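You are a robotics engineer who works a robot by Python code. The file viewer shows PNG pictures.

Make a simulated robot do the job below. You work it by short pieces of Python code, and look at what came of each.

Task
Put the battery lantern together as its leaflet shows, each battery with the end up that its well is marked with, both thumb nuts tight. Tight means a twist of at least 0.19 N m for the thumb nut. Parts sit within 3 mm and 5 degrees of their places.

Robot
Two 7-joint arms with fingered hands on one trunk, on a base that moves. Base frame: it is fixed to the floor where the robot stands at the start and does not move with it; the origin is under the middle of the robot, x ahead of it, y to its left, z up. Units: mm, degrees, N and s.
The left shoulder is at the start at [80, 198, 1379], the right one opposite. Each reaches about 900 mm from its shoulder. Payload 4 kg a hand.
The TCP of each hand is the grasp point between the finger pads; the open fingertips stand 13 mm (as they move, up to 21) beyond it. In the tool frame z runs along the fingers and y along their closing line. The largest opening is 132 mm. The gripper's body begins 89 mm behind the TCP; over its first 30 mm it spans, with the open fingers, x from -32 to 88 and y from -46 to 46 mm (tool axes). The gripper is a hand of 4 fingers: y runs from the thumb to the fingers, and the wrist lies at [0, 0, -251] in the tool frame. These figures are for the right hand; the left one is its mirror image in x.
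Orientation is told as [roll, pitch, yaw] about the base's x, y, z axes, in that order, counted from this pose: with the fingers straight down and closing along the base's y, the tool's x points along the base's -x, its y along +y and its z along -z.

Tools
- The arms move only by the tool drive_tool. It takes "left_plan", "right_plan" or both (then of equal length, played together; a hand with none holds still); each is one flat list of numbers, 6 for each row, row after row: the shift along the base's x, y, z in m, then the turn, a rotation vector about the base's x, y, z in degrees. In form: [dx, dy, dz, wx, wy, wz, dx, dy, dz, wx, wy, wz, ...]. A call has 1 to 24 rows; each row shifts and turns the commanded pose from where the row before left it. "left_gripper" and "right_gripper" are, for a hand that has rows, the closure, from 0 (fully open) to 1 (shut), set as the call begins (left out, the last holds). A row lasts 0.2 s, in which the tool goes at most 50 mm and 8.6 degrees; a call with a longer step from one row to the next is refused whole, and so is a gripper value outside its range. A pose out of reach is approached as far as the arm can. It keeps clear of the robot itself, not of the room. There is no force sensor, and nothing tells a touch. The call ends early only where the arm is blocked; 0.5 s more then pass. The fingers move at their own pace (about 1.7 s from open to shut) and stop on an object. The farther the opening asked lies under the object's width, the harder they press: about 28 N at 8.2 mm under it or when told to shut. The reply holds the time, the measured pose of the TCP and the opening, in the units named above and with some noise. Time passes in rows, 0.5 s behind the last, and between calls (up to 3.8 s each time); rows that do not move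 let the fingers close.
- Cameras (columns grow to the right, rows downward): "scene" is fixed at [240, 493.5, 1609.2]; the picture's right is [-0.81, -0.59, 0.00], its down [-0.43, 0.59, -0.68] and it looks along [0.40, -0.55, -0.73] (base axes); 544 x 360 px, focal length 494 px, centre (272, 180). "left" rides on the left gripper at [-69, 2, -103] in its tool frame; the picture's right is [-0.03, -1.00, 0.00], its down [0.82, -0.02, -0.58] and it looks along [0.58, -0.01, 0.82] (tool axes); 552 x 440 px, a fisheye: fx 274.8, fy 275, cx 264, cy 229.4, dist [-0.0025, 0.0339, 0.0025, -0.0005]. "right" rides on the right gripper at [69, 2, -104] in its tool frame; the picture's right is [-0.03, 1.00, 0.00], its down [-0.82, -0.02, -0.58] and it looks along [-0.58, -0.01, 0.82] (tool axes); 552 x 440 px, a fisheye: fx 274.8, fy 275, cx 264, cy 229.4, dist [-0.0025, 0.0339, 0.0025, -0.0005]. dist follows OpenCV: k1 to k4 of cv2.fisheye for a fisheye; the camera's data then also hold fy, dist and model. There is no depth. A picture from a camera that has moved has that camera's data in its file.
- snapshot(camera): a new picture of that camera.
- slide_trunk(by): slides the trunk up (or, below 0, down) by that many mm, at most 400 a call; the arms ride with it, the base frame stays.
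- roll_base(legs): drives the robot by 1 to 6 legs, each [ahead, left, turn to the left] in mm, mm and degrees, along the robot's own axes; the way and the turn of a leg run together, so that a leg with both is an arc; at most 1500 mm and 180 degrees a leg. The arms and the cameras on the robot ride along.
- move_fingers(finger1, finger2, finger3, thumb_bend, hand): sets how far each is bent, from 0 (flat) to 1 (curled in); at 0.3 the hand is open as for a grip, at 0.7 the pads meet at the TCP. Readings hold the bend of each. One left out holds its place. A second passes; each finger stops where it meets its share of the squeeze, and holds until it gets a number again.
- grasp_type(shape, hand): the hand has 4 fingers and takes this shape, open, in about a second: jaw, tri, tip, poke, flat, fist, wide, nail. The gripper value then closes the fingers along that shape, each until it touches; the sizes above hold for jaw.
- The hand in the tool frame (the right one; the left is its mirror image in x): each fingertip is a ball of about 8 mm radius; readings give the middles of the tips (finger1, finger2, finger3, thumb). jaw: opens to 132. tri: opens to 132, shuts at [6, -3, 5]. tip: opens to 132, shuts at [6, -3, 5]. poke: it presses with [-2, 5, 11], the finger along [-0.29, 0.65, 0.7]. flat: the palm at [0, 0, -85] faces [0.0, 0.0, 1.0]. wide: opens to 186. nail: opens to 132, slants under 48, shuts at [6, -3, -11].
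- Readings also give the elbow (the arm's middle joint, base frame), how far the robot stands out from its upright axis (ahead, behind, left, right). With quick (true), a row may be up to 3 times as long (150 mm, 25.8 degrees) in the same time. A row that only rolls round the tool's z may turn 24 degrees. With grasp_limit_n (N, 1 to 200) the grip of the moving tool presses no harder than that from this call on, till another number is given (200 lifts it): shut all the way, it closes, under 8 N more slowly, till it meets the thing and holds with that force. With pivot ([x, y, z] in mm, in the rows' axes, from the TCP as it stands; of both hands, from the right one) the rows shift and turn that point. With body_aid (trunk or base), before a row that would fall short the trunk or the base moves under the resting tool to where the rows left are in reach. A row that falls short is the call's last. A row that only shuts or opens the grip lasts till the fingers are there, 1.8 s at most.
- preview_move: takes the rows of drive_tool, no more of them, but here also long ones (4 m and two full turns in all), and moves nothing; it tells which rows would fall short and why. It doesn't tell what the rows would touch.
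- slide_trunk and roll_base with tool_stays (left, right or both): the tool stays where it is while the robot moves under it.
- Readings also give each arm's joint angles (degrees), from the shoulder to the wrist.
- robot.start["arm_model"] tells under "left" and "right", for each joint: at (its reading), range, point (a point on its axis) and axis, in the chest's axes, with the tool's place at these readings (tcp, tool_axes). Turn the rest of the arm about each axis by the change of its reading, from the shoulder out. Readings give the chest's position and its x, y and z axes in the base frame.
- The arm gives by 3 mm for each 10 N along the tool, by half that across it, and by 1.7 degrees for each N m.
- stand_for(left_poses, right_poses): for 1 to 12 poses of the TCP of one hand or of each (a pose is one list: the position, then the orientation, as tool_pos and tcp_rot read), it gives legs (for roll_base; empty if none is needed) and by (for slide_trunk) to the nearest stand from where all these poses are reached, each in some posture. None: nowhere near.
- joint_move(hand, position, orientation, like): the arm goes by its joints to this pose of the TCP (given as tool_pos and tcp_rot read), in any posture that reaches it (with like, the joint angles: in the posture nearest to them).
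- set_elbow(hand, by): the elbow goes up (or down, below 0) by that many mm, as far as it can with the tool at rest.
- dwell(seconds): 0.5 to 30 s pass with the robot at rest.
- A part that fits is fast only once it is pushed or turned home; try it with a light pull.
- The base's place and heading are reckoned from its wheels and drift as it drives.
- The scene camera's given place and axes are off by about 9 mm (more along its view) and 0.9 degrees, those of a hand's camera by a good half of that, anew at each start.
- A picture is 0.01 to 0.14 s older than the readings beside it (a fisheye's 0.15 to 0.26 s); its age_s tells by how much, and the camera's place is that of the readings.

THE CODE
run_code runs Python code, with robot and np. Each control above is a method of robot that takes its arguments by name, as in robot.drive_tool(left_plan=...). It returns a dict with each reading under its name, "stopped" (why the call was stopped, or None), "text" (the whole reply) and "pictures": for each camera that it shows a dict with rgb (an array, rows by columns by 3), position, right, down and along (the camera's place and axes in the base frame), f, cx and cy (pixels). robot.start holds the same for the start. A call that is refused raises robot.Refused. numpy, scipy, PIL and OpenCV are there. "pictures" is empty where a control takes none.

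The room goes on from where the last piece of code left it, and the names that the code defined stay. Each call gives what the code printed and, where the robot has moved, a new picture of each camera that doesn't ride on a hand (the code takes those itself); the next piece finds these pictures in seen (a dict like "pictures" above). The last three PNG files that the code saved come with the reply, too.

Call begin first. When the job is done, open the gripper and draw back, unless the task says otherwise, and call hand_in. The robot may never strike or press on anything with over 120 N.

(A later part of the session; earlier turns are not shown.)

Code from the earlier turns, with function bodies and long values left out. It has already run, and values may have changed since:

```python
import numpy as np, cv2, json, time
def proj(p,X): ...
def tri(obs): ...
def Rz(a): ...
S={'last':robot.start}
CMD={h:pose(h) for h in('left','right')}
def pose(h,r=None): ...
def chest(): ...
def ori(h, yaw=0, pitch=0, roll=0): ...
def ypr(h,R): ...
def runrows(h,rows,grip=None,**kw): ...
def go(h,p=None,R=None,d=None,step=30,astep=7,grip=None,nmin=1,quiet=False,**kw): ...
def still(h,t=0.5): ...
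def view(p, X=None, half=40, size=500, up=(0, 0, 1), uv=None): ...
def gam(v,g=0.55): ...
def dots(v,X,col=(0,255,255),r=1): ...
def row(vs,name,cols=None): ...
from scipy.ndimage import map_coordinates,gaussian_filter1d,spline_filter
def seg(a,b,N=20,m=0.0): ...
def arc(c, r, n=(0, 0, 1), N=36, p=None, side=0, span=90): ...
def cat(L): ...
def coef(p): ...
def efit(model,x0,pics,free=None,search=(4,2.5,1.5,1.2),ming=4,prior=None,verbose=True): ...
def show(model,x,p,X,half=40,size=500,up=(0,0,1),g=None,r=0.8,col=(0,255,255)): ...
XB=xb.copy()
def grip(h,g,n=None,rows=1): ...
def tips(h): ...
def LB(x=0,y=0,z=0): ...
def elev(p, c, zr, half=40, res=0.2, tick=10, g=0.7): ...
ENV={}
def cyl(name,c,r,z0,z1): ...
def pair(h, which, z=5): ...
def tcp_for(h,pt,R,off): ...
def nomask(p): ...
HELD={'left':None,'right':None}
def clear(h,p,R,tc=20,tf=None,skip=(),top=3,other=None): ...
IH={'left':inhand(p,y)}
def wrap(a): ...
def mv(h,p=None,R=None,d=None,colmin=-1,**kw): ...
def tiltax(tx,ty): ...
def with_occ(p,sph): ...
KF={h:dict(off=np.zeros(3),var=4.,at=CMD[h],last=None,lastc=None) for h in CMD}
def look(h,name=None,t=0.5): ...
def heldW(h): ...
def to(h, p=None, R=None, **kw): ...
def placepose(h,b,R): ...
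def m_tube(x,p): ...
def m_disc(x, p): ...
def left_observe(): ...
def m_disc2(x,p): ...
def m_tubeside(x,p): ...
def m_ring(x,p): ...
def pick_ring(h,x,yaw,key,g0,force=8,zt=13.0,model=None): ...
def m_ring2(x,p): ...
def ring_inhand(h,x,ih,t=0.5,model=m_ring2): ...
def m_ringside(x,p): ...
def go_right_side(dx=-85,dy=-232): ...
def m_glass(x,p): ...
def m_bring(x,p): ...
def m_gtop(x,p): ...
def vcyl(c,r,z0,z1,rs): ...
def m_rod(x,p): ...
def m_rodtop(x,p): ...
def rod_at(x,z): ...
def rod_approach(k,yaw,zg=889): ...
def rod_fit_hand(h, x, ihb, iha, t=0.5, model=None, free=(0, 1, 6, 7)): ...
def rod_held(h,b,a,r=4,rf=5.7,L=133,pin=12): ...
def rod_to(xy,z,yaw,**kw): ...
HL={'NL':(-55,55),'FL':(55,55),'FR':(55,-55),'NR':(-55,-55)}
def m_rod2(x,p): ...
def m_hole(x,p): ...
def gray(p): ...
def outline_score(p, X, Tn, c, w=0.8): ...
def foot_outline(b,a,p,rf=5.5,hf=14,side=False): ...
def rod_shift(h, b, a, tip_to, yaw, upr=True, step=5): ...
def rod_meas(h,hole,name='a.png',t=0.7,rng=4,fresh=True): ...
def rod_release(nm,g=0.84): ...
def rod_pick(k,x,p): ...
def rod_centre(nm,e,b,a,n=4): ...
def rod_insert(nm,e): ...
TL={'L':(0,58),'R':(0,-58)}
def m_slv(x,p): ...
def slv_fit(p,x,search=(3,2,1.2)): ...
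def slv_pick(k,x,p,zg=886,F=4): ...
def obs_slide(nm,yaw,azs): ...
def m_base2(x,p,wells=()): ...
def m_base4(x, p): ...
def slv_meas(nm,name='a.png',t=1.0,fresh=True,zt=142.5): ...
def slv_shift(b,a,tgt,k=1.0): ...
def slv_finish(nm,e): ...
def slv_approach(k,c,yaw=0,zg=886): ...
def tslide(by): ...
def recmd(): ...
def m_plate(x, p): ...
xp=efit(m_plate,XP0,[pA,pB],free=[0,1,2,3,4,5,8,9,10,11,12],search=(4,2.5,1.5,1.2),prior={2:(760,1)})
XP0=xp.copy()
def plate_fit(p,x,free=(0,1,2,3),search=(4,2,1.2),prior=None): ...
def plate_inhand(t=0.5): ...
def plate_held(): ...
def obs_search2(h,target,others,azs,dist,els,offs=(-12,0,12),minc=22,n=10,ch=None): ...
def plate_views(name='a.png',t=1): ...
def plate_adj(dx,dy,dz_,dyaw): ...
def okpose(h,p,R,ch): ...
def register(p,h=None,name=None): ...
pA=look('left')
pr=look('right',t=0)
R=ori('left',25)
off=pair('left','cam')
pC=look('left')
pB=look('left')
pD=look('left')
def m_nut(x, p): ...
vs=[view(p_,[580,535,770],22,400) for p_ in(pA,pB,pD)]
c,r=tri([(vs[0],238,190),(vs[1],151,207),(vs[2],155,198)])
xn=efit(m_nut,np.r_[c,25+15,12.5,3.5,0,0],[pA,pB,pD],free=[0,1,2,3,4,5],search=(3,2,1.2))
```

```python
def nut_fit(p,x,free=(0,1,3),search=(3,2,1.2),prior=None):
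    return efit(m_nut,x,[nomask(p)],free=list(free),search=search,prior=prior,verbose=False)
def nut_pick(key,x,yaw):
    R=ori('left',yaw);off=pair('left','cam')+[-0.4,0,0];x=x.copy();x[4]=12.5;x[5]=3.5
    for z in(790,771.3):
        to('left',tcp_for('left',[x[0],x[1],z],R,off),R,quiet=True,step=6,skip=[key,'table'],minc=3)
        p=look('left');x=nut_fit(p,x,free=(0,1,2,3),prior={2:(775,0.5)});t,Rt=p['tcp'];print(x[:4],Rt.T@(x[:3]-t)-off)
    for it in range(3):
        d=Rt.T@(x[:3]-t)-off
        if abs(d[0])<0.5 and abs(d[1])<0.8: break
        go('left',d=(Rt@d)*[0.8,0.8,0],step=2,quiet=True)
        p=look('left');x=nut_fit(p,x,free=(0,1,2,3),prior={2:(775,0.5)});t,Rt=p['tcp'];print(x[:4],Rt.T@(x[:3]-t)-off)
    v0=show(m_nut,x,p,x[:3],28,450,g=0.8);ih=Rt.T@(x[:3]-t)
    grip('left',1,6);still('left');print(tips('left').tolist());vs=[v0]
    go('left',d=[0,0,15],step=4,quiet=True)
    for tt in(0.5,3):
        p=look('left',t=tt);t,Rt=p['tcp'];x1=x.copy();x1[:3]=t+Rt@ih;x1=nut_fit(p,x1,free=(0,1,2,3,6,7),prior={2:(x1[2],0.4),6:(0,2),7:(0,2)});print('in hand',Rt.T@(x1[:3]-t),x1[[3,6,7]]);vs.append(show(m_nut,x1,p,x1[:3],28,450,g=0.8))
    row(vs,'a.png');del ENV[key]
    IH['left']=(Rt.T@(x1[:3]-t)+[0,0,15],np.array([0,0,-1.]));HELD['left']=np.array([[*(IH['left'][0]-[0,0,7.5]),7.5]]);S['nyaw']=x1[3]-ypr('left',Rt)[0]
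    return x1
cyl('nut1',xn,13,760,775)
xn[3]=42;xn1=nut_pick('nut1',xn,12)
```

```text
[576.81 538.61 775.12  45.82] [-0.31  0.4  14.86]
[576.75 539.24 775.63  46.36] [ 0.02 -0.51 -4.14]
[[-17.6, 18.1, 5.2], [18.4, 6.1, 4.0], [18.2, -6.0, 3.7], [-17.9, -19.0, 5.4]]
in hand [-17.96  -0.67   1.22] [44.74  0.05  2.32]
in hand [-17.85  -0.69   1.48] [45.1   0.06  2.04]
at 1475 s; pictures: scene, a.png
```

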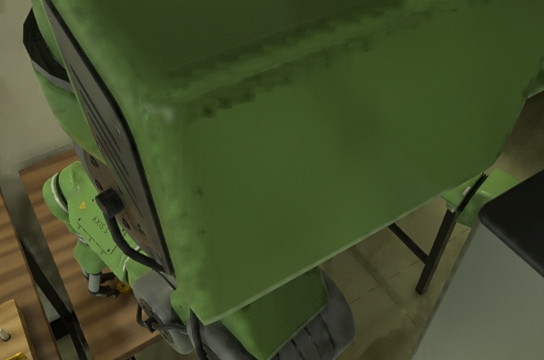

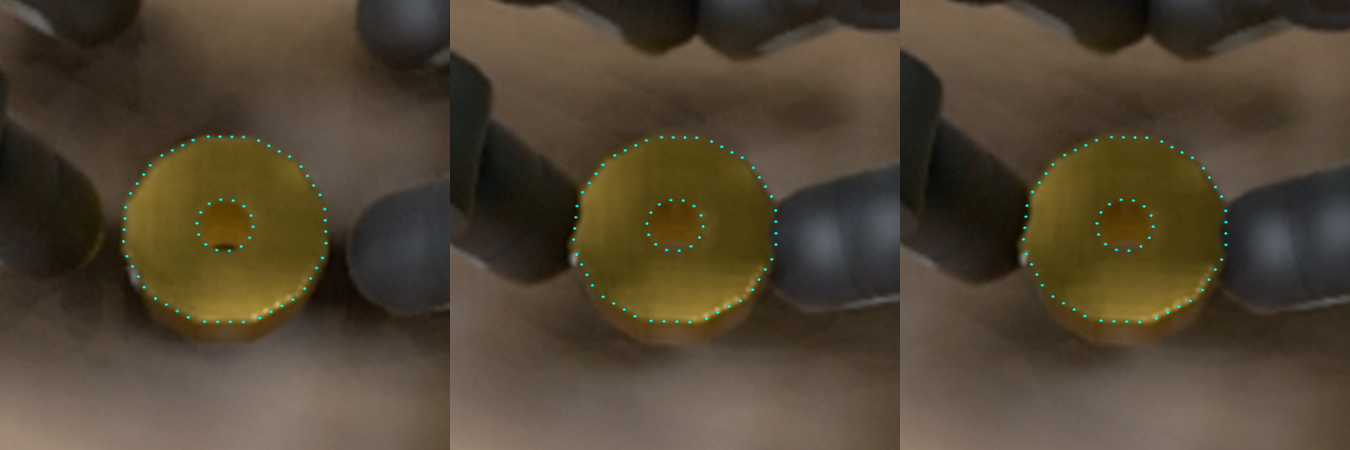

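```python
del ENV['L_dome']
for i,(r_,z_) in enumerate(((39,927),(34,930.5),(28,934),(22,937.5))): cyl('L_dome%d'%i,XB,r_,920,z_)
cyl('L_knob',XB,17,920,953);cyl('L_knob2',XB,13.2,920,963.5)
for nm in HL: cyl('L_pin'+nm,LB(*HL[nm],0),2.6,920,930);cyl('L_rod'+nm,LB(*HL[nm],0),4.5,796,920)
for dyw in(-80,-70,-60,-50,-40,-30,0,30,40,50,60,70,80):
    R=ori('left',97+dyw);o=[]
    for zb in(154,146,140.5):
        pp=tcp_for('left',LB(0,58,zb),R,pair('left','cam'));o.append(clear('left',pp,R,tc=24,top=1,skip=['tieL','held','L_plate','L_slvL'])[0])
    print(dyw,o,okpose('left',pp,R,chest()[0]))
R=ori('left',97);pp=tcp_for('left',LB(0,58,141),R,pair('left','cam'))
oth=[(tcp_for('left',LB(0,58,141),ori('left',y_),pair('left','cam')),ori('left',y_),24,24) for y_ in(47,97,147)]
res=obs_search2('right',LB(0,58,138),oth,azs=(10,20,30,40,50),dist=(190,220,250),els=(0,5,10),n=12)
```

```text
-80 [(0.0, 'L_knob2', 'camfing'), (-2.7, 'L_knob2', 'camfing'), (-4.8, 'L_knob', 'camfing')] (24, 18)
-70 [(3.9, 'L_knob2', 'camfing'), (2.0, 'L_knob', 'camfing'), (-1.3, 'L_dome1', 'camfing')] (23, 18)
-60 [(9.6, 'L_knob2', 'camfing'), (4.9, 'L_dome1', 'camfing'), (0.1, 'L_dome1', 'camfing')] (23, 17)
-50 [(13.6, 'L_dome1', 'camfing'), (6.5, 'L_dome1', 'camfing'), (2.4, 'L_dome0', 'camfing')] (23, 16)
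-40 [(15.3, 'L_dome1', 'camfing'), (9.0, 'L_dome0', 'camfing'), (4.2, 'L_dome0', 'camfing')] (23, 15)
-30 [(17.7, 'L_dome1', 'camfing'), (11.1, 'L_dome0', 'camfing'), (7.1, 'L_dome0', 'camfing')] (23, 12)
0 [(25.2, 'L_dome0', 'camfing'), (20.1, 'L_dome0', 'camfing'), (17.6, 'L_dome0', 'camfing')] (23, 5)
30 [(17.7, 'L_dome1', 'camfing'), (11.1, 'L_dome0', 'camfing'), (7.0, 'L_dome0', 'camfing')] (23, 5)
40 [(15.3, 'L_dome1', 'camfing'), (8.9, 'L_dome0', 'camfing'), (4.2, 'L_dome0', 'camfing')] (23, 5)
50 [(13.5, 'L_dome1', 'camfing'), (6.5, 'L_dome1', 'camfing'), (2.4, 'L_dome0', 'camfing')] (23, 6)
60 [(9.5, 'L_knob2', 'camfing'), (4.8, 'L_dome1', 'camfing'), (0.0, 'L_dome1', 'camfing')] (23, 6)
70 [(3.8, 'L_knob2', 'camfing'), (1.9, 'L_knob', 'camfing'), (-1.3, 'L_dome1', 'camfing')] (23, 7)
80 [(-0.1, 'L_knob2', 'camfing'), (-2.8, 'L_knob2', 'camfing'), (-4.9, 'L_knob', 'camfing')] (23, 7)
(250, 0, [449.0, 427.0, 954.0], [10, 67], 13, 105, (53.3, 'L_plate', 'camfing'), (23.3, 'left', 'arm'), [-94.0, -38.0, 71.0, 49.0, -38.0, -98.0, 35.0])
(250, 0, [456.0, 405.0, 929.0], [20, 55], 21, 88, (22.6, 'L_plate', 'farfing'), (39.5, 'left', 'arm'), [-86.0, -51.0, 70.0, 66.0, -30.0, -80.0, 12.0])
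(250, 0, [455.0, 405.0, 954.0], [20, 67], 16, 94, (37.4, 'L_plate', 'camfing'), (62.8, 'left', 'arm'), [-91.0, -51.0, 70.0, 64.0, -44.0, -83.0, 24.0])
(250, 5, [456.0, 405.0, 941.0], [20, 50], 24, 86, (28.2, 'L_plate', 'farfing'), (26.3, 'left', 'arm'), [-83.0, -49.0, 69.0, 73.0, -22.0, -84.0, 5.0])
(250, 5, [457.0, 406.0, 966.0], [20, 62], 18, 91, (40.9, 'L_plate', 'camfing'), (41.9, 'left', 'arm'), [-89.0, -52.0, 70.0, 70.0, -37.0, -83.0, 15.0])
(250, 10, [460.0, 407.0, 977.0], [20, 57], 21, 88, (46.0, 'L_plate', 'camfing'), (24.4, 'left', 'arm'), [-86.0, -51.0, 69.0, 76.0, -28.0, -86.0, 8.0])
(250, 5, [467.0, 385.0, 966.0], [30, 62], 26, 83, (24.7, 'L_plate', 'camfing'), (93.0, 'left', 'arm'), [-81.0, -62.0, 67.0, 81.0, -40.0, -64.0, 0.0])
(250, 10, [467.0, 385.0, 952.0], [30, 45], 34, 75, (22.2, 'L_plate', 'camfing'), (66.1, 'left', 'arm'), [-73.0, -57.0, 68.0, 85.0, -11.0, -75.0, -20.0])
(250, 10, [470.0, 387.0, 977.0], [30, 57], 29, 80, (32.7, 'L_plate', 'camfing'), (78.0, 'left', 'arm'), [-78.0, -61.0, 67.0, 86.0, -29.0, -67.0, -10.0])
(250, 10, [482.0, 369.0, 977.0], [40, 57], 25, 66, (26.7, 'L_plate', 'camfing'), (129.5, 'left', 'arm'), [-64.0, -64.0, 60.0, 96.0, -18.0, -49.0, -39.0])
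(250, 10, [498.0, 353.0, 977.0], [50, 57], 23, 47, (30.1, 'L_plate', 'camfing'), (176.3, 'left', 'arm'), [-45.0, -64.0, 57.0, 99.0, 18.0, -41.0, -88.0])
at 1475 s; pictures: none, as the robot has not moved
```

```python
mv('left',d=[8,12,40],quiet=True,step=15);mv('left',d=[0,0,145],quiet=True,step=20)
mv('right',[480,290,935],[42,48],quiet=True);mv('right',[458,380,936],[29,53])
def nut_to(nm,zb,yaw,**kw):
    R=ori('left',yaw);return to('left',placepose('left',LB(*TL[nm],zb),R),R,quiet=True,**kw)
mv('left',[600,480,978],[70,0],quiet=True,step=15)
nut_to('L',160,140,step=12);nut_to('L',150,140,step=5,minc=2)
def nut_views(nm,name='a.png',t=1.0,zc=145):
    pl=look('left',t=t);pr=look('right',t=0);x=xp.copy();x[:3]=LB(0,0,122.5);x[3]=XB[3];x[4]=5.5;XP0[:]=x
    S['pl'],S['pr']=pl,pr
    va=gam(view(pl,LB(*TL[nm],zc),35,500),0.8);vb=elev(pr,LB(*TL[nm],0),(XB[2]+120,XB[2]+170),half=30,res=0.1,tick=5,g=0.8)
    dots(va,cat([arc(LB(*TL[nm],142.5),2.8,N=12),arc(LB(*TL[nm],128),3.65,N=12)])[0],(255,0,255),0.8)
    row([va,vb],name);return pl,pr
pl,pr=nut_views('L')
```

```text
right pos [456.4  382.93 938.4 ] ypr [29.06 52.9  -0.5 ] err [-1.6   2.93  2.4 ] open 131.8 q [-80, -45, 42, 99, -21, -77, -9] t 1481.5
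at 1488 s; pictures: scene, a.png
```

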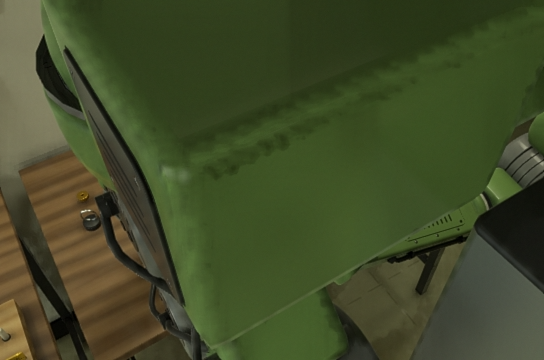

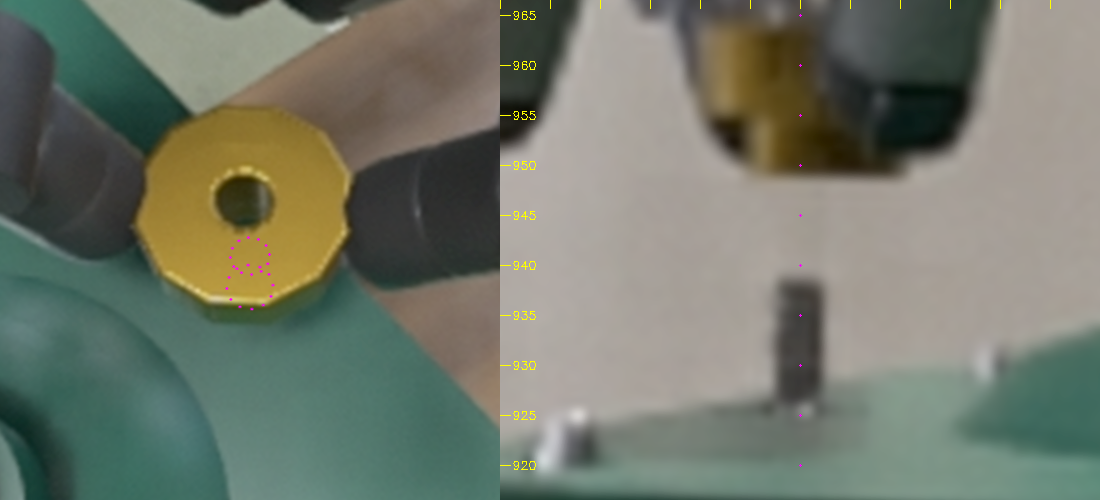

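```python
def plate_anchor(p,h,free=(0,1,2,3),x0=None,search=(4,2,1.2)):
    x=xp.copy();x[:3]=LB(0,0,122.5);x[3]=XB[3];x[4]=5.5;x[6:8]=0
    if x0 is not None: x[:4]=x0[:4]
    XP0[:]=x;sph=[np.array([[*LB(0,0,z),r] for z,r in((135,17),(145,17),(155,14))]+[[*LB(*TL[n],z),14] for n in TL for z in(140,150) if n in S['nuts']])]
    if HELD[h] is not None: w=heldW(h);sph.append(np.c_[w[:,:3],w[:,3]+8])
    def m(x,p): return m_plate(x,p)[:-4]+[arc(np.r_[x[:2],x[2]+x[4]],40,N=24)]
    x=efit(m,x,[with_occ(p,np.vstack(sph))],free=list(free),search=search,verbose=False,prior={2:(x[2],1.0)});o=S['fit']['obs'][0];S['pm']=m
    S['pq']=(int(o[3].sum()),round(float(np.median(abs(S['fit']['e'][0][o[3]]))),2));return x
S['nuts']=[]
def nut_meas(nm,name='a.png',t=1.0,fresh=True):
    if fresh: S['pl']=look('left',t=t);S['pr']=look('right',t=0)
    pl,pr=S['pl'],S['pr'];x=plate_anchor(pl,'left');T=x[:3]+Rz(x[3])@[*TL[nm],20]
    t_,R=pl['tcp'];x1=xn1.copy();x1[:3]=t_+R@(IH['left'][0]-[0,0,15]);x1[3]=ypr('left',R)[0]+S['nyaw'];x1[6:8]=0
    x1=nut_fit(pl,x1,free=(0,1,2,3,6,7),prior={2:(x1[2],0.4),6:(0,2),7:(0,2)});b=x1[:3]-[0,0,15]
    print('holder: nut-tie',b-T,'in hand',R.T@(x1[:3]-t_),'tilt',x1[6:8],'plate',x[:3]-LB(),round(x[3]-XB[3],2),S['pq'])
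    va=show(S['pm'],x,pl,T,60,500,g=0.8);dots(va,cat(m_nut(x1,pl))[0],r=0.8)
    vb=elev(pr,LB(*TL[nm],0),(XB[2]+120,XB[2]+170),half=30,res=0.1,tick=5,g=0.8)
    if name: row([va,vb],name)
    return b-T
e=nut_meas('L',fresh=False)
```

```text
holder: nut-tie [ 0.9  -2.31  7.57] in hand [-18.    -1.5    1.82] tilt [-1.74 -4.7 ] plate [ -0.16   1.01 123.11] 0.05 (76, 0.13)
at 1488 s; pictures: a.png
```

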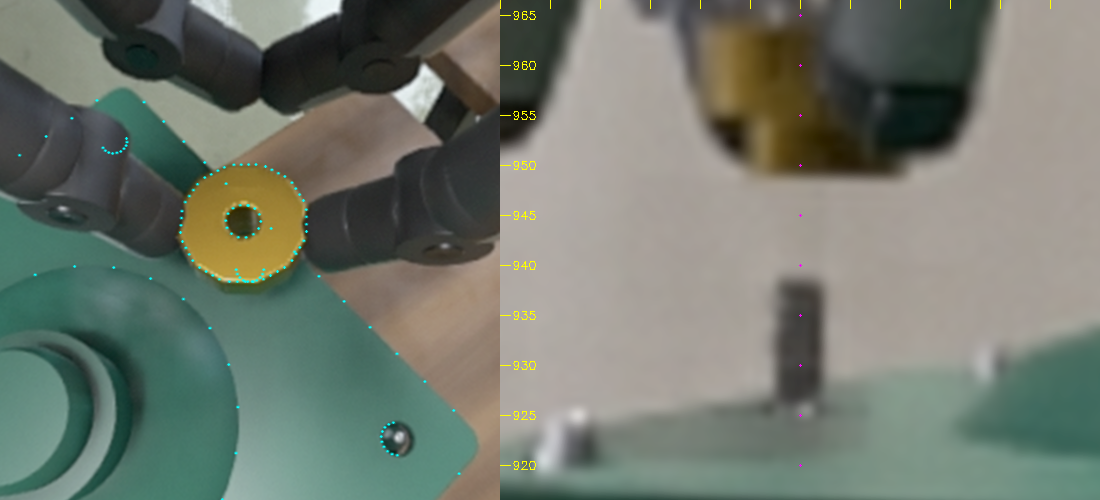

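```python
go('left',d=[-1.0,2.5,-7],step=2,quiet=True)
e=nut_meas('L')
```

```text
holder: nut-tie [-0.59  0.3   0.44] in hand [-17.93  -0.93   1.9 ] tilt [-1.01 -4.12] plate [  0.47   1.64 123.28] 0.09 (73, 0.14)
at 1490 s; pictures: scene, a.png
```

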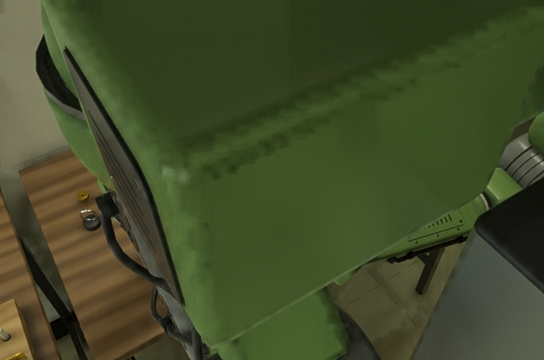

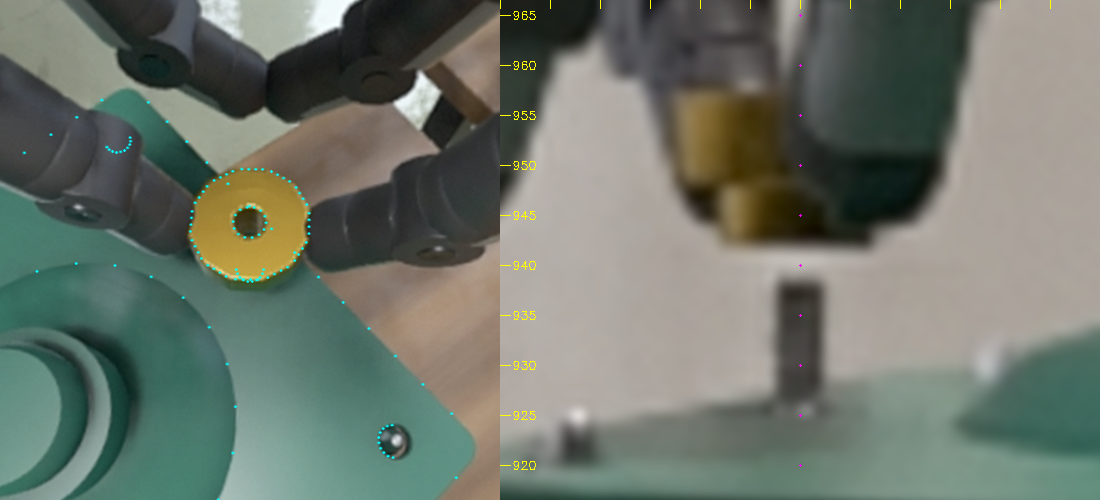

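```python
def side(nm,z=(120,165),half=16,res=0.1): return elev(look('right',t=0),LB(*TL[nm],0),(XB[2]+z[0],XB[2]+z[1]),half=half,res=res,tick=5,g=0.8)
go('left',d=[0.2,0,-2.0],step=1,quiet=True);still('left');d0=KF['left']['off'][2];ims=[]
for k in range(5):
    go('left',d=[0,0,-1.3],step=1.3,quiet=True);still('left');rs=[]
    for j in range(3): still('left');rs.append(pose('left')[0][2]-CMD['left'][0][2]-d0)
    print(k,CMD['left'][0][2].round(1),np.mean(rs).round(1),tips('left')[[0,3]].tolist());ims.append(side('L',half=14))
    if np.mean(rs)>1.5: break
row(ims,'a.png')
```

```text
0 952.5 -0.3 [[-18.4, 17.4, 5.1], [-18.5, -19.2, 5.4]]
1 951.2 -0.6 [[-18.4, 17.4, 5.1], [-18.5, -19.2, 5.4]]
2 949.9 0.2 [[-18.4, 17.4, 5.1], [-18.5, -19.2, 5.4]]
3 948.6 -0.6 [[-18.4, 17.4, 5.1], [-18.5, -19.2, 5.4]]
4 947.3 -0.8 [[-18.4, 17.4, 5.1], [-18.5, -19.2, 5.4]]
at 1505 s; pictures: scene, a.png
```

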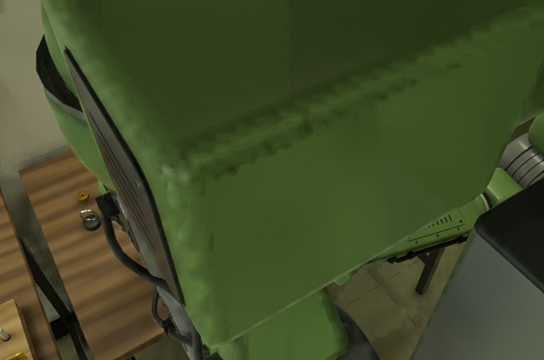

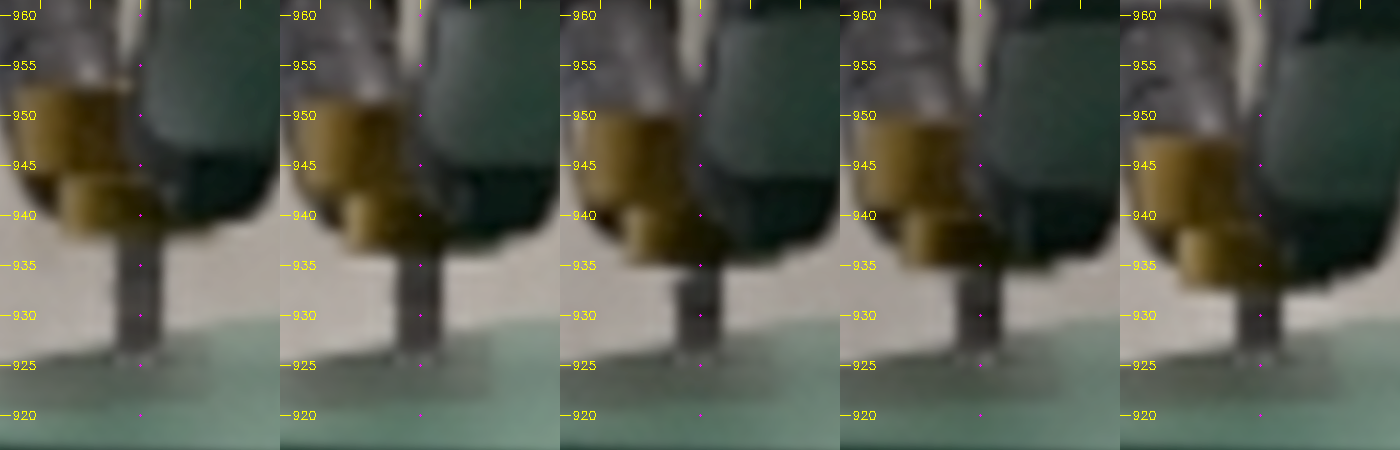

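```python
ims=[]
for k in range(4):
    go('left',d=[0,0,-1.2],step=1.3,quiet=True);still('left');rs=[]
    for j in range(3): still('left');rs.append(pose('left')[0][2]-CMD['left'][0][2]-d0)
    print(k,CMD['left'][0][2].round(1),np.mean(rs).round(1),tips('left')[[0,3]].tolist());ims.append(side('L',half=14))
    if np.mean(rs)>0.9: break
row(ims,'a.png')
e=nut_meas('L','b.png',t=0.5)
```

```text
0 946.1 -1.5 [[-18.0, 16.7, 4.5], [-18.5, -19.2, 5.4]]
1 944.9 -2.0 [[-18.0, 16.7, 4.5], [-18.6, -19.9, 4.7]]
2 943.7 -1.3 [[-18.0, 16.7, 4.5], [-18.6, -19.9, 4.7]]
3 942.5 1.0 [[-18.0, 16.7, 4.5], [-18.3, -19.3, 5.6]]
holder: nut-tie [ -1.16   0.43 -12.54] in hand [-18.05  -1.46   1.48] tilt [ 0.13 -3.67] plate [  0.48   0.78 122.84] 0.13 (65, 0.12)
at 1516 s; pictures: scene, a.png, b.png
```

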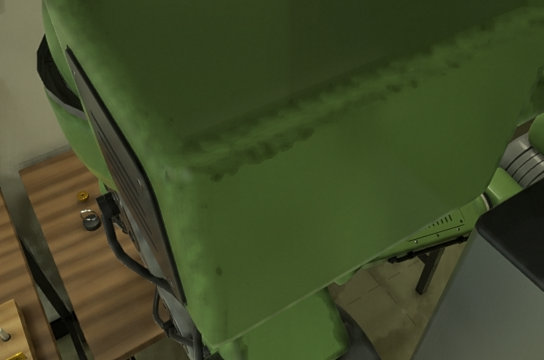

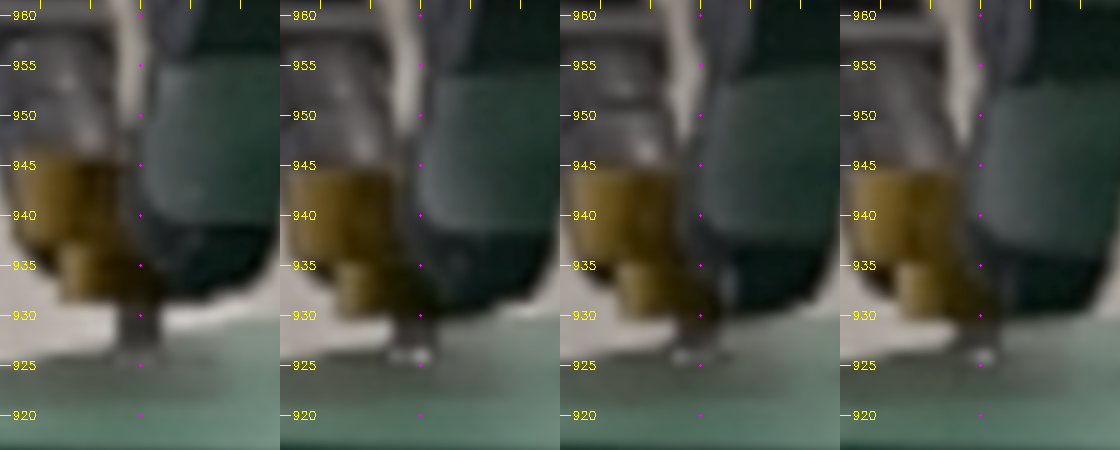

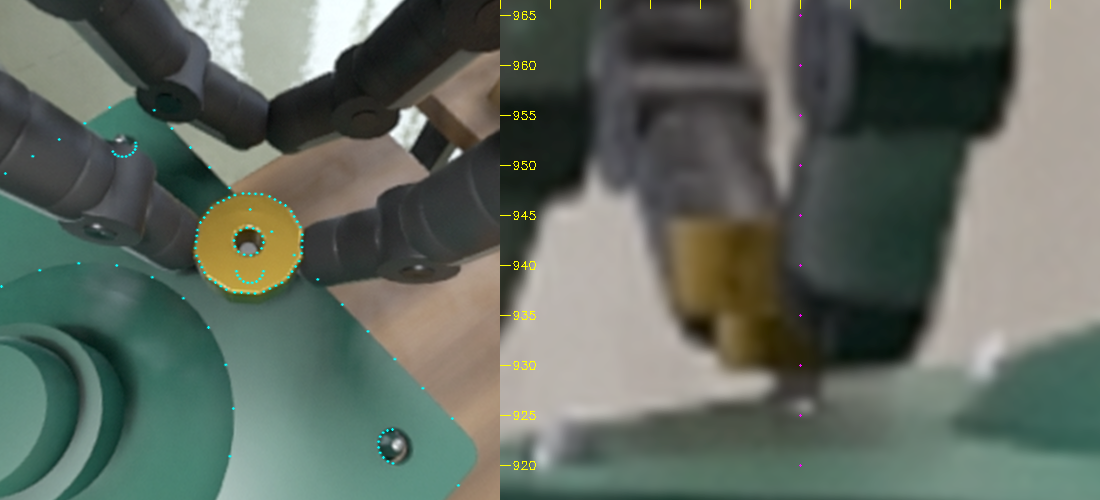

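```python
def turn(h,deg,ctool,dz_=0,astep=5,d=(0,0)):
    p0,R0_=CMD[h];c=p0+R0_@np.array(ctool,float);n=int(np.ceil(abs(deg)/astep));rows=[];p=p0
    for k in range(1,n+1):
        q=c+Rz(deg*k/n)@(p0-c)+np.r_[d,dz_]*k/n;rows.append(list((q-p)/1000)+[0,0,deg/n]);p=q
    runrows(h,rows)
    if S['short']: raise RuntimeError('turn fell short')
NT=np.array([-18.1,-1.2,5])
go('left',d=[0.4,0,1.2],step=1,quiet=True)
ims=[]
for k in range(2):
    turn('left',-42.5,NT,-0.15)
    e=nut_meas('L',['a.png','b.png'][k],t=0.7);print('yaw',ypr('left',pose('left')[1]),ypr('left',CMD['left'][1]),'read-cmd',pose('left')[0]-CMD['left'][0],tips('left')[[0,3]].tolist())
```

```text
holder: nut-tie [ -0.36   0.25 -11.68] in hand [-18.48  -2.     1.54] tilt [-4.23 -0.7 ] plate [  0.33   1.46 122.87] -0.07 (51, 0.13)
yaw [97.16  0.2   0.3 ] [97.38  0.   -0.  ] read-cmd [-0.3   2.95  0.62] [[-18.6, 17.6, 4.7], [-17.9, -19.6, 5.8]]
holder: nut-tie [  0.19   0.85 -14.08] in hand [-17.1   -1.21   3.32] tilt [ 1.72 -1.25] plate [ -0.7    0.82 122.71] -0.0 (69, 0.18)
yaw [54.96 -0.1   0.2 ] [54.88  0.   -0.  ] read-cmd [-2.17  1.51  0.37] [[-17.9, 18.2, 4.3], [-18.0, -19.4, 5.2]]
at 1522 s; pictures: scene, a.png, b.png
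```

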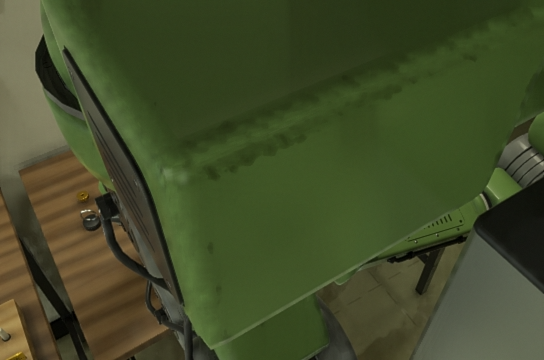

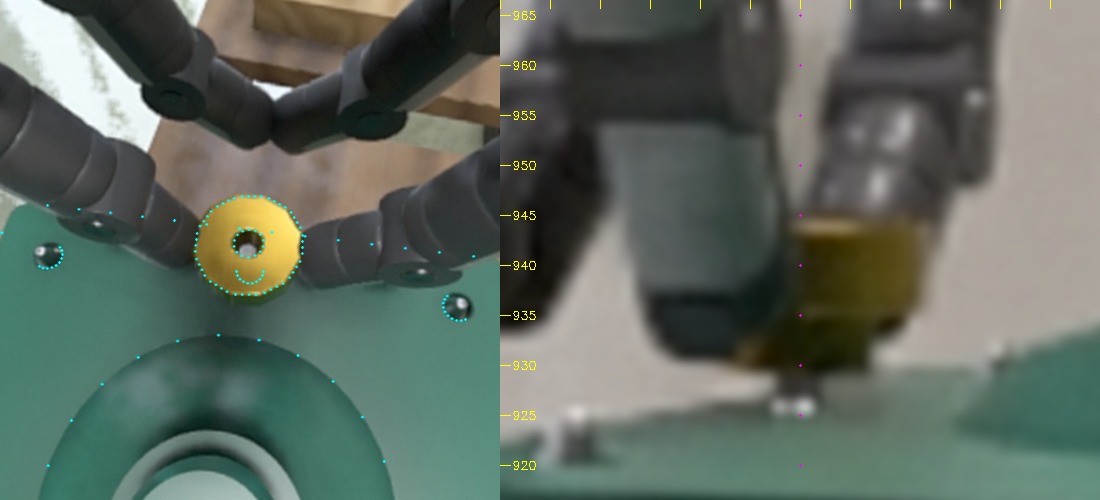

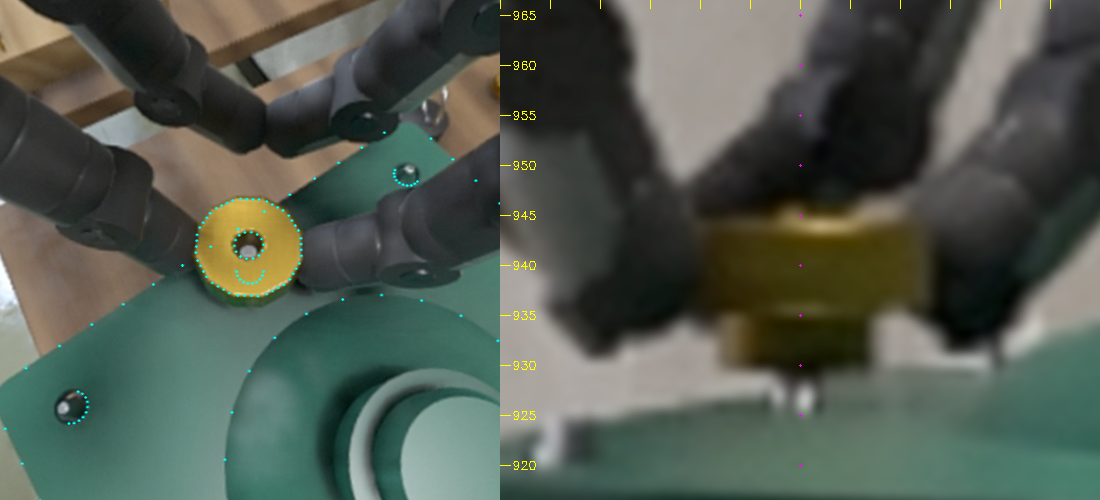

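```python
GO=0.745
def nut_here(p,nm,ztop):
    # the nut on its rod, from the hand camera
    t_,R=p['tcp'];x=plate_anchor(p,'left',x0=S.get('xpl'));S['xpl']=x;T=x[:3]+Rz(x[3])@[*TL[nm],0];x1=xn1.copy();x1[:3]=[T[0],T[1],x[2]+ztop-122.5];x1[6:8]=0;bs=None
    for ph in(0,10,20):
        x1[3]=ph;x2=nut_fit(p,x1,free=(0,1,3),search=(3,2,1.2));o=S['fit']['obs'][0];sc=(o[2]*np.exp(-(S['fit']['e'][0]/0.3)**2)).sum()
        if bs is None or sc>bs[0]: bs=(sc,x2)
    x2=bs[1];ph=(x2[3]-ypr('left',R)[0]+15)%30-15
    return x2,R.T@(x2[:3]-t_),ph,x
def stroke(nm,ztop,span=90,F=6,mid=None,hz=3.8,dz_=-0.3,verbose=True):
    mid={'L':97,'R':-83}[nm] if mid is None else mid;y0=ypr('left',CMD['left'][1])[0]
    turn('left',wrap(mid+span/2-y0),NT,astep=8)
    for it in range(3):
        p=look('left',t=0.6);x2,ih,ph,xq=nut_here(p,nm,ztop);d=ih-[NT[0],NT[1]*0.5,5-hz];R=p['tcp'][1]
        if abs(d[0])<0.6 and abs(d[1])<0.8 and abs(d[2])<0.9 and (abs(ph)<5 or it>0): break
        if abs(ph)>=5 and it==0: turn('left',ph if ph<6 else ph-30*(ph>9),NT)
        go('left',d=R@d*0.8,step=2,quiet=True)
    grip('left',1,F);ya=ypr('left',CMD['left'][1])[0];deg=-30*round((wrap(ya-(mid-span/2)))/30)
    turn('left',deg,NT,dz_,astep=6);p2=look('left',t=0.6);x3,ih3,ph3,xq=nut_here(p2,nm,ztop);ye=ypr('left',pose('left')[1])[0]-ypr('left',CMD['left'][1])[0];tp=tips('left')[[0,3]].tolist()
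    grip('left',GO);still('left');im=side(nm,z=(122,155),half=17)
    S['turned']+=-deg
    print('stroke',deg,'total',S['turned'],'start',ih.round(1),round(ph),'end',ih3.round(1),round(ph3),'plate',(xq[:2]-XB[:2]).round(1),round(xq[3]-XB[3],1),'yaw err',round(ye,2),tp)
    S['p2']=(p2,x3);return im,ph3,xq
S['nuts']=['L'];HELD['left']=None;S['turned']=85
grip('left',GO);still('left');ims=[side('L',z=(122,155),half=17)]
for k in range(3):
    im,ph,xq=stroke('L',147.8);ims.append(im)
    if abs(ph)>8 or np.linalg.norm(xq[:2]-XB[:2])>4: break
row(ims,'a.png');row([show(m_nut,S['p2'][1],S['p2'][0],S['p2'][1][:3],30,450,g=0.8)],'b.png')
```

```text
stroke -90 total 175 start [-18.1  -0.8   0.6] 0 end [-17.8  -1.2   0.7] 8 plate [-0.  2.] 0.1 yaw err 0.14 [[-18.1, 18.2, 4.6], [-17.7, -18.9, 5.5]]
stroke -60 total 235 start [-17.8  -1.2   1.8] -2 end [-17.3  -1.1   1.3] -9 plate [-0.6  1.1] -0.0 yaw err -0.07 [[-18.4, 17.6, 4.8], [-18.4, -19.6, 5.6]]
at 1549 s; pictures: scene, a.png, b.png
```

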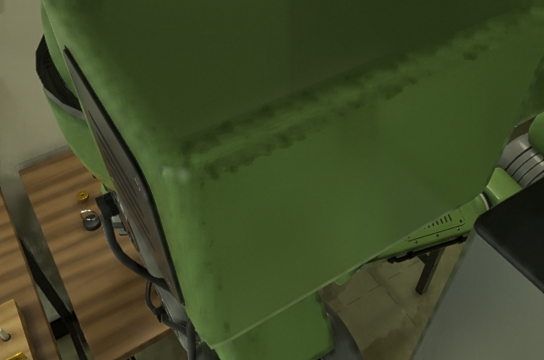

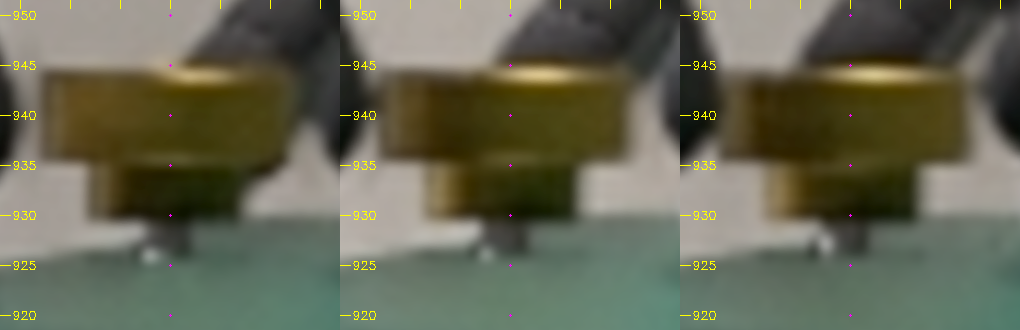

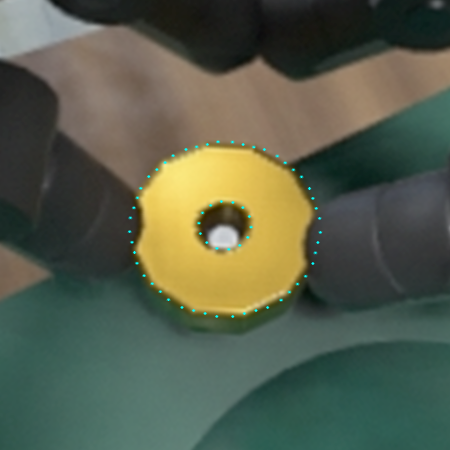

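```python
def nut_here(p,nm,ztop):
    t_,R=p['tcp'];x=plate_anchor(p,'left',x0=S.get('xpl'));S['xpl']=x;T=x[:3]+Rz(x[3])@[*TL[nm],0];x1=xn1.copy();x1[:3]=[T[0],T[1],x[2]+ztop-122.5];x1[6:8]=0;x1[4]=12.2
    x2=nut_fit(p,x1,free=(0,1,4,5),search=(3,2,1.2))
    # phase from the radius of the outline round the far and near sides
    th=np.radians(np.arange(0,360,2.));rr=np.arange(10.5,14.5,0.05);X=x2[:3]+rr[None,:,None]*np.stack([np.cos(th),np.sin(th),0*th],1)[:,None,:]
    uv=proj(p,X);G=0
    for k in range(3): G=G+gaussian_filter1d(map_coordinates(coef(p)[k],[uv[...,1],uv[...,0]],order=3,prefilter=False),3,axis=1,order=1)**2
    r=rr[G.argmax(1)];rel=(np.degrees(th)-ypr('left',R)[0]+90)%180-90;w=(abs(rel)<62)&(abs(r-np.median(r))<0.8)
    A=np.stack([np.ones_like(th),np.cos(th),np.sin(th),np.cos(2*th),np.sin(2*th),np.cos(12*th),np.sin(12*th)],1);co=np.linalg.lstsq(A[w],r[w],rcond=None)[0]
    x2[3]=np.degrees(np.arctan2(co[6],co[5]))/12+15;S['amp']=np.hypot(co[5],co[6]);ph=(x2[3]-ypr('left',R)[0]+15)%30-15
    return x2,R.T@(x2[:3]-t_),ph,x
print(nut_here(S['p2'][0],'L',147.8)[:3],S['amp'])
def edge_z(im,u0,u1,zlo,zhi,half,ztop,res=0.1,sg=1):
    g=im.astype(float)[:,int((u0+half)/res):int((u1+half)/res),2].mean(1);g=sg*gaussian_filter1d(g,4,order=1);z=ztop-np.arange(len(g))*res;g=np.where((z>zlo)&(z<zhi),g,-1e9);i=g.argmax()
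    return z[i]-res*0.5*(g[i-1]-g[i+1])/(g[i-1]-2*g[i]+g[i+1])
def nut_z(im):
    zt=XB[2]+155;a=edge_z(im,-11.5,-9,937,948,17,zt,sg=-1);b=edge_z(im,-11.5,-9.3,930,938,17,zt,sg=1);return round(a,2),round(b,2),round(edge_z(im,13.5,16,926,932,17,zt,sg=-1),2)
print([nut_z(i) for i in ims]);ims=ims[-1:]
for k in range(4):
    im,ph,xq=stroke('L',147.8);ims.append(im);print('   z',nut_z(im),S['amp'])
    if abs(ph)>8 or np.linalg.norm(xq[:2]-XB[:2])>4: break
row(ims,'a.png');row([show(m_nut,S['p2'][1],S['p2'][0],S['p2'][1][:3],30,450,g=0.8)],'b.png')
```

```text
(array([577.42, 451.25, 944.52,   5.34,  11.89,   3.71,   0.  ,   0.  ]), array([-17.66,  -1.23,   1.27]), np.float64(2.1784542144519605)) 0.18423799981588954
[(np.float64(944.56), np.float64(935.28), np.float64(930.03)), (np.float64(944.63), np.float64(935.37), np.float64(930.19)), (np.float64(944.38), np.float64(935.36), np.float64(930.11))]
stroke -60 total 295 start [-17.8  -0.6   1.6] 1 end [-18.   -1.7   1.9] 6 plate [-0.2  1.3] 0.1 yaw err 0.15 [[-18.5, 17.0, 5.2], [-18.8, -19.3, 5.2]]
   z (np.float64(943.9), np.float64(935.35), np.float64(930.27)) 0.1587116602675977
stroke -90 total 385 start [-18.   -1.    1.7] -2 end [-18.3  -1.6   1.6] 5 plate [0.3 2. ] 0.0 yaw err 0.05 [[-17.9, 17.2, 5.2], [-19.5, -19.7, 5.0]]
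   z (np.float64(943.86), np.float64(934.63), np.float64(930.37)) 0.19031021661851125
stroke -90 total 475 start [-18.2  -1.1   1.4] 0 end [-17.6  -2.5   1.4] 6 plate [-0.3  1.6] 0.1 yaw err 0.42 [[-17.8, 17.3, 5.1], [-19.1, -21.6, 5.6]]
   z (np.float64(943.82), np.float64(934.55), np.float64(930.34)) 0.1388808026571975
stroke -90 total 565 start [-18.1  -0.7   1.6] -2 end [-18.5  -1.5   1.6] 4 plate [-0.7  2.2] -0.1 yaw err 0.26 [[-18.0, 17.1, 5.0], [-18.7, -19.1, 4.7]]
   z (np.float64(943.81), np.float64(934.46), np.float64(930.38)) 0.1504728044465896
at 1595 s; pictures: scene, a.png, b.png
```

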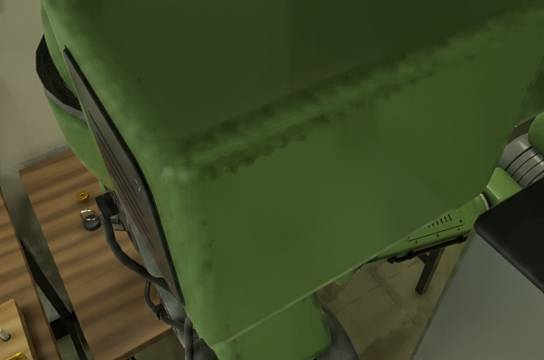

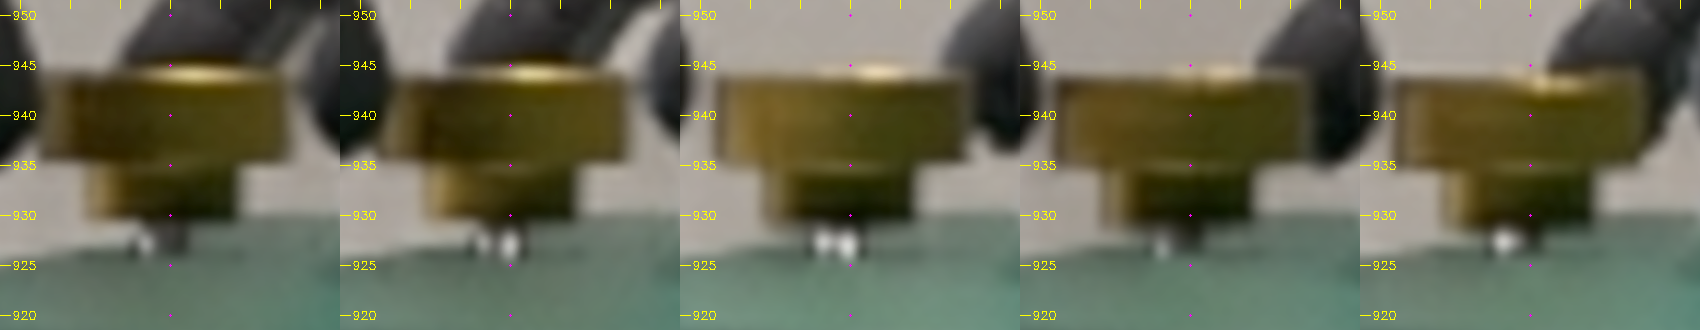

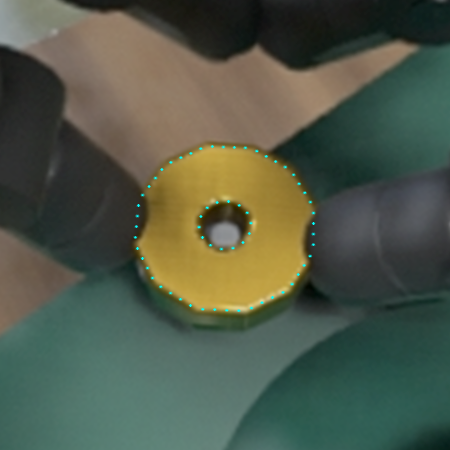

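```python
def zt_now(): return 147.9-0.8*S['turned']/360
ims=ims[-1:]
for k in range(8):
    im,ph,xq=stroke('L',zt_now(),hz=3.4);ims.append(im);z=nut_z(im);print('   z',np.round(z,2),round((z[0]+z[1])/2-z[2],2))
    if abs(ph)>10 or np.linalg.norm(xq[:2]-XB[:2])>4 or abs(xq[3]-XB[3])>1: break
row(ims,'a.png',cols=5)
```

```text
stroke -90 total 655 start [-18.2  -0.2   2.3] 4 end [-17.2  -1.    2.5] -15 plate [-0.2  1.5] -0.1 yaw err -0.04 [[-18.0, 17.3, 4.8], [-19.0, -19.7, 4.6]]
   z [943.76 934.45 930.41] 8.7
at 1606 s; pictures: scene, a.png
```

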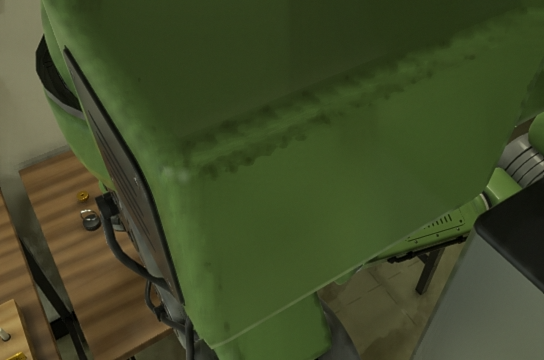

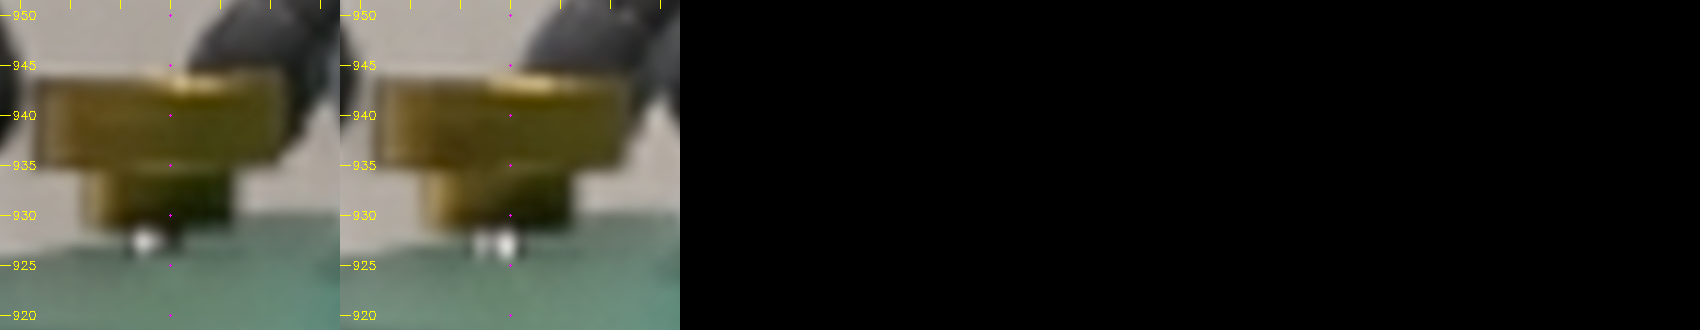

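```python
vs=[show(m_nut,S['p2'][1],S['p2'][0],S['p2'][1][:3],30,450,g=0.8)]
for k in range(2):
    im,ph,xq=stroke('L',zt_now(),hz=3.8,F=10);ims.append(im);z=nut_z(im);print('   z',np.round(z,2),round((z[0]+z[1])/2-z[2],2))
    vs.append(show(m_nut,S['p2'][1],S['p2'][0],S['p2'][1][:3],30,450,g=0.8))
    if np.linalg.norm(xq[:2]-XB[:2])>4 or abs(xq[3]-XB[3])>1: break
row(ims,'a.png');row(vs,'b.png')
```

```text
stroke -60 total 715 start [-18.7  -0.6   1.1] 1 end [-17.6  -0.7   1.4] 7 plate [-0.2  1.2] -0.1 yaw err 0.23 [[-18.6, 17.8, 5.5], [-19.9, -18.2, 5.4]]
   z [943.32 934.45 930.43] 8.46
stroke -90 total 805 start [-17.6  -0.6   1.7] -2 end [-17.4  -1.3   1.8] -1 plate [0.1 0.8] 0.0 yaw err 0.26 [[-17.9, 17.7, 4.6], [-18.8, -19.7, 4.6]]
   z [942.97 934.23 930.43] 8.17
at 1631 s; pictures: scene, a.png, b.png
```

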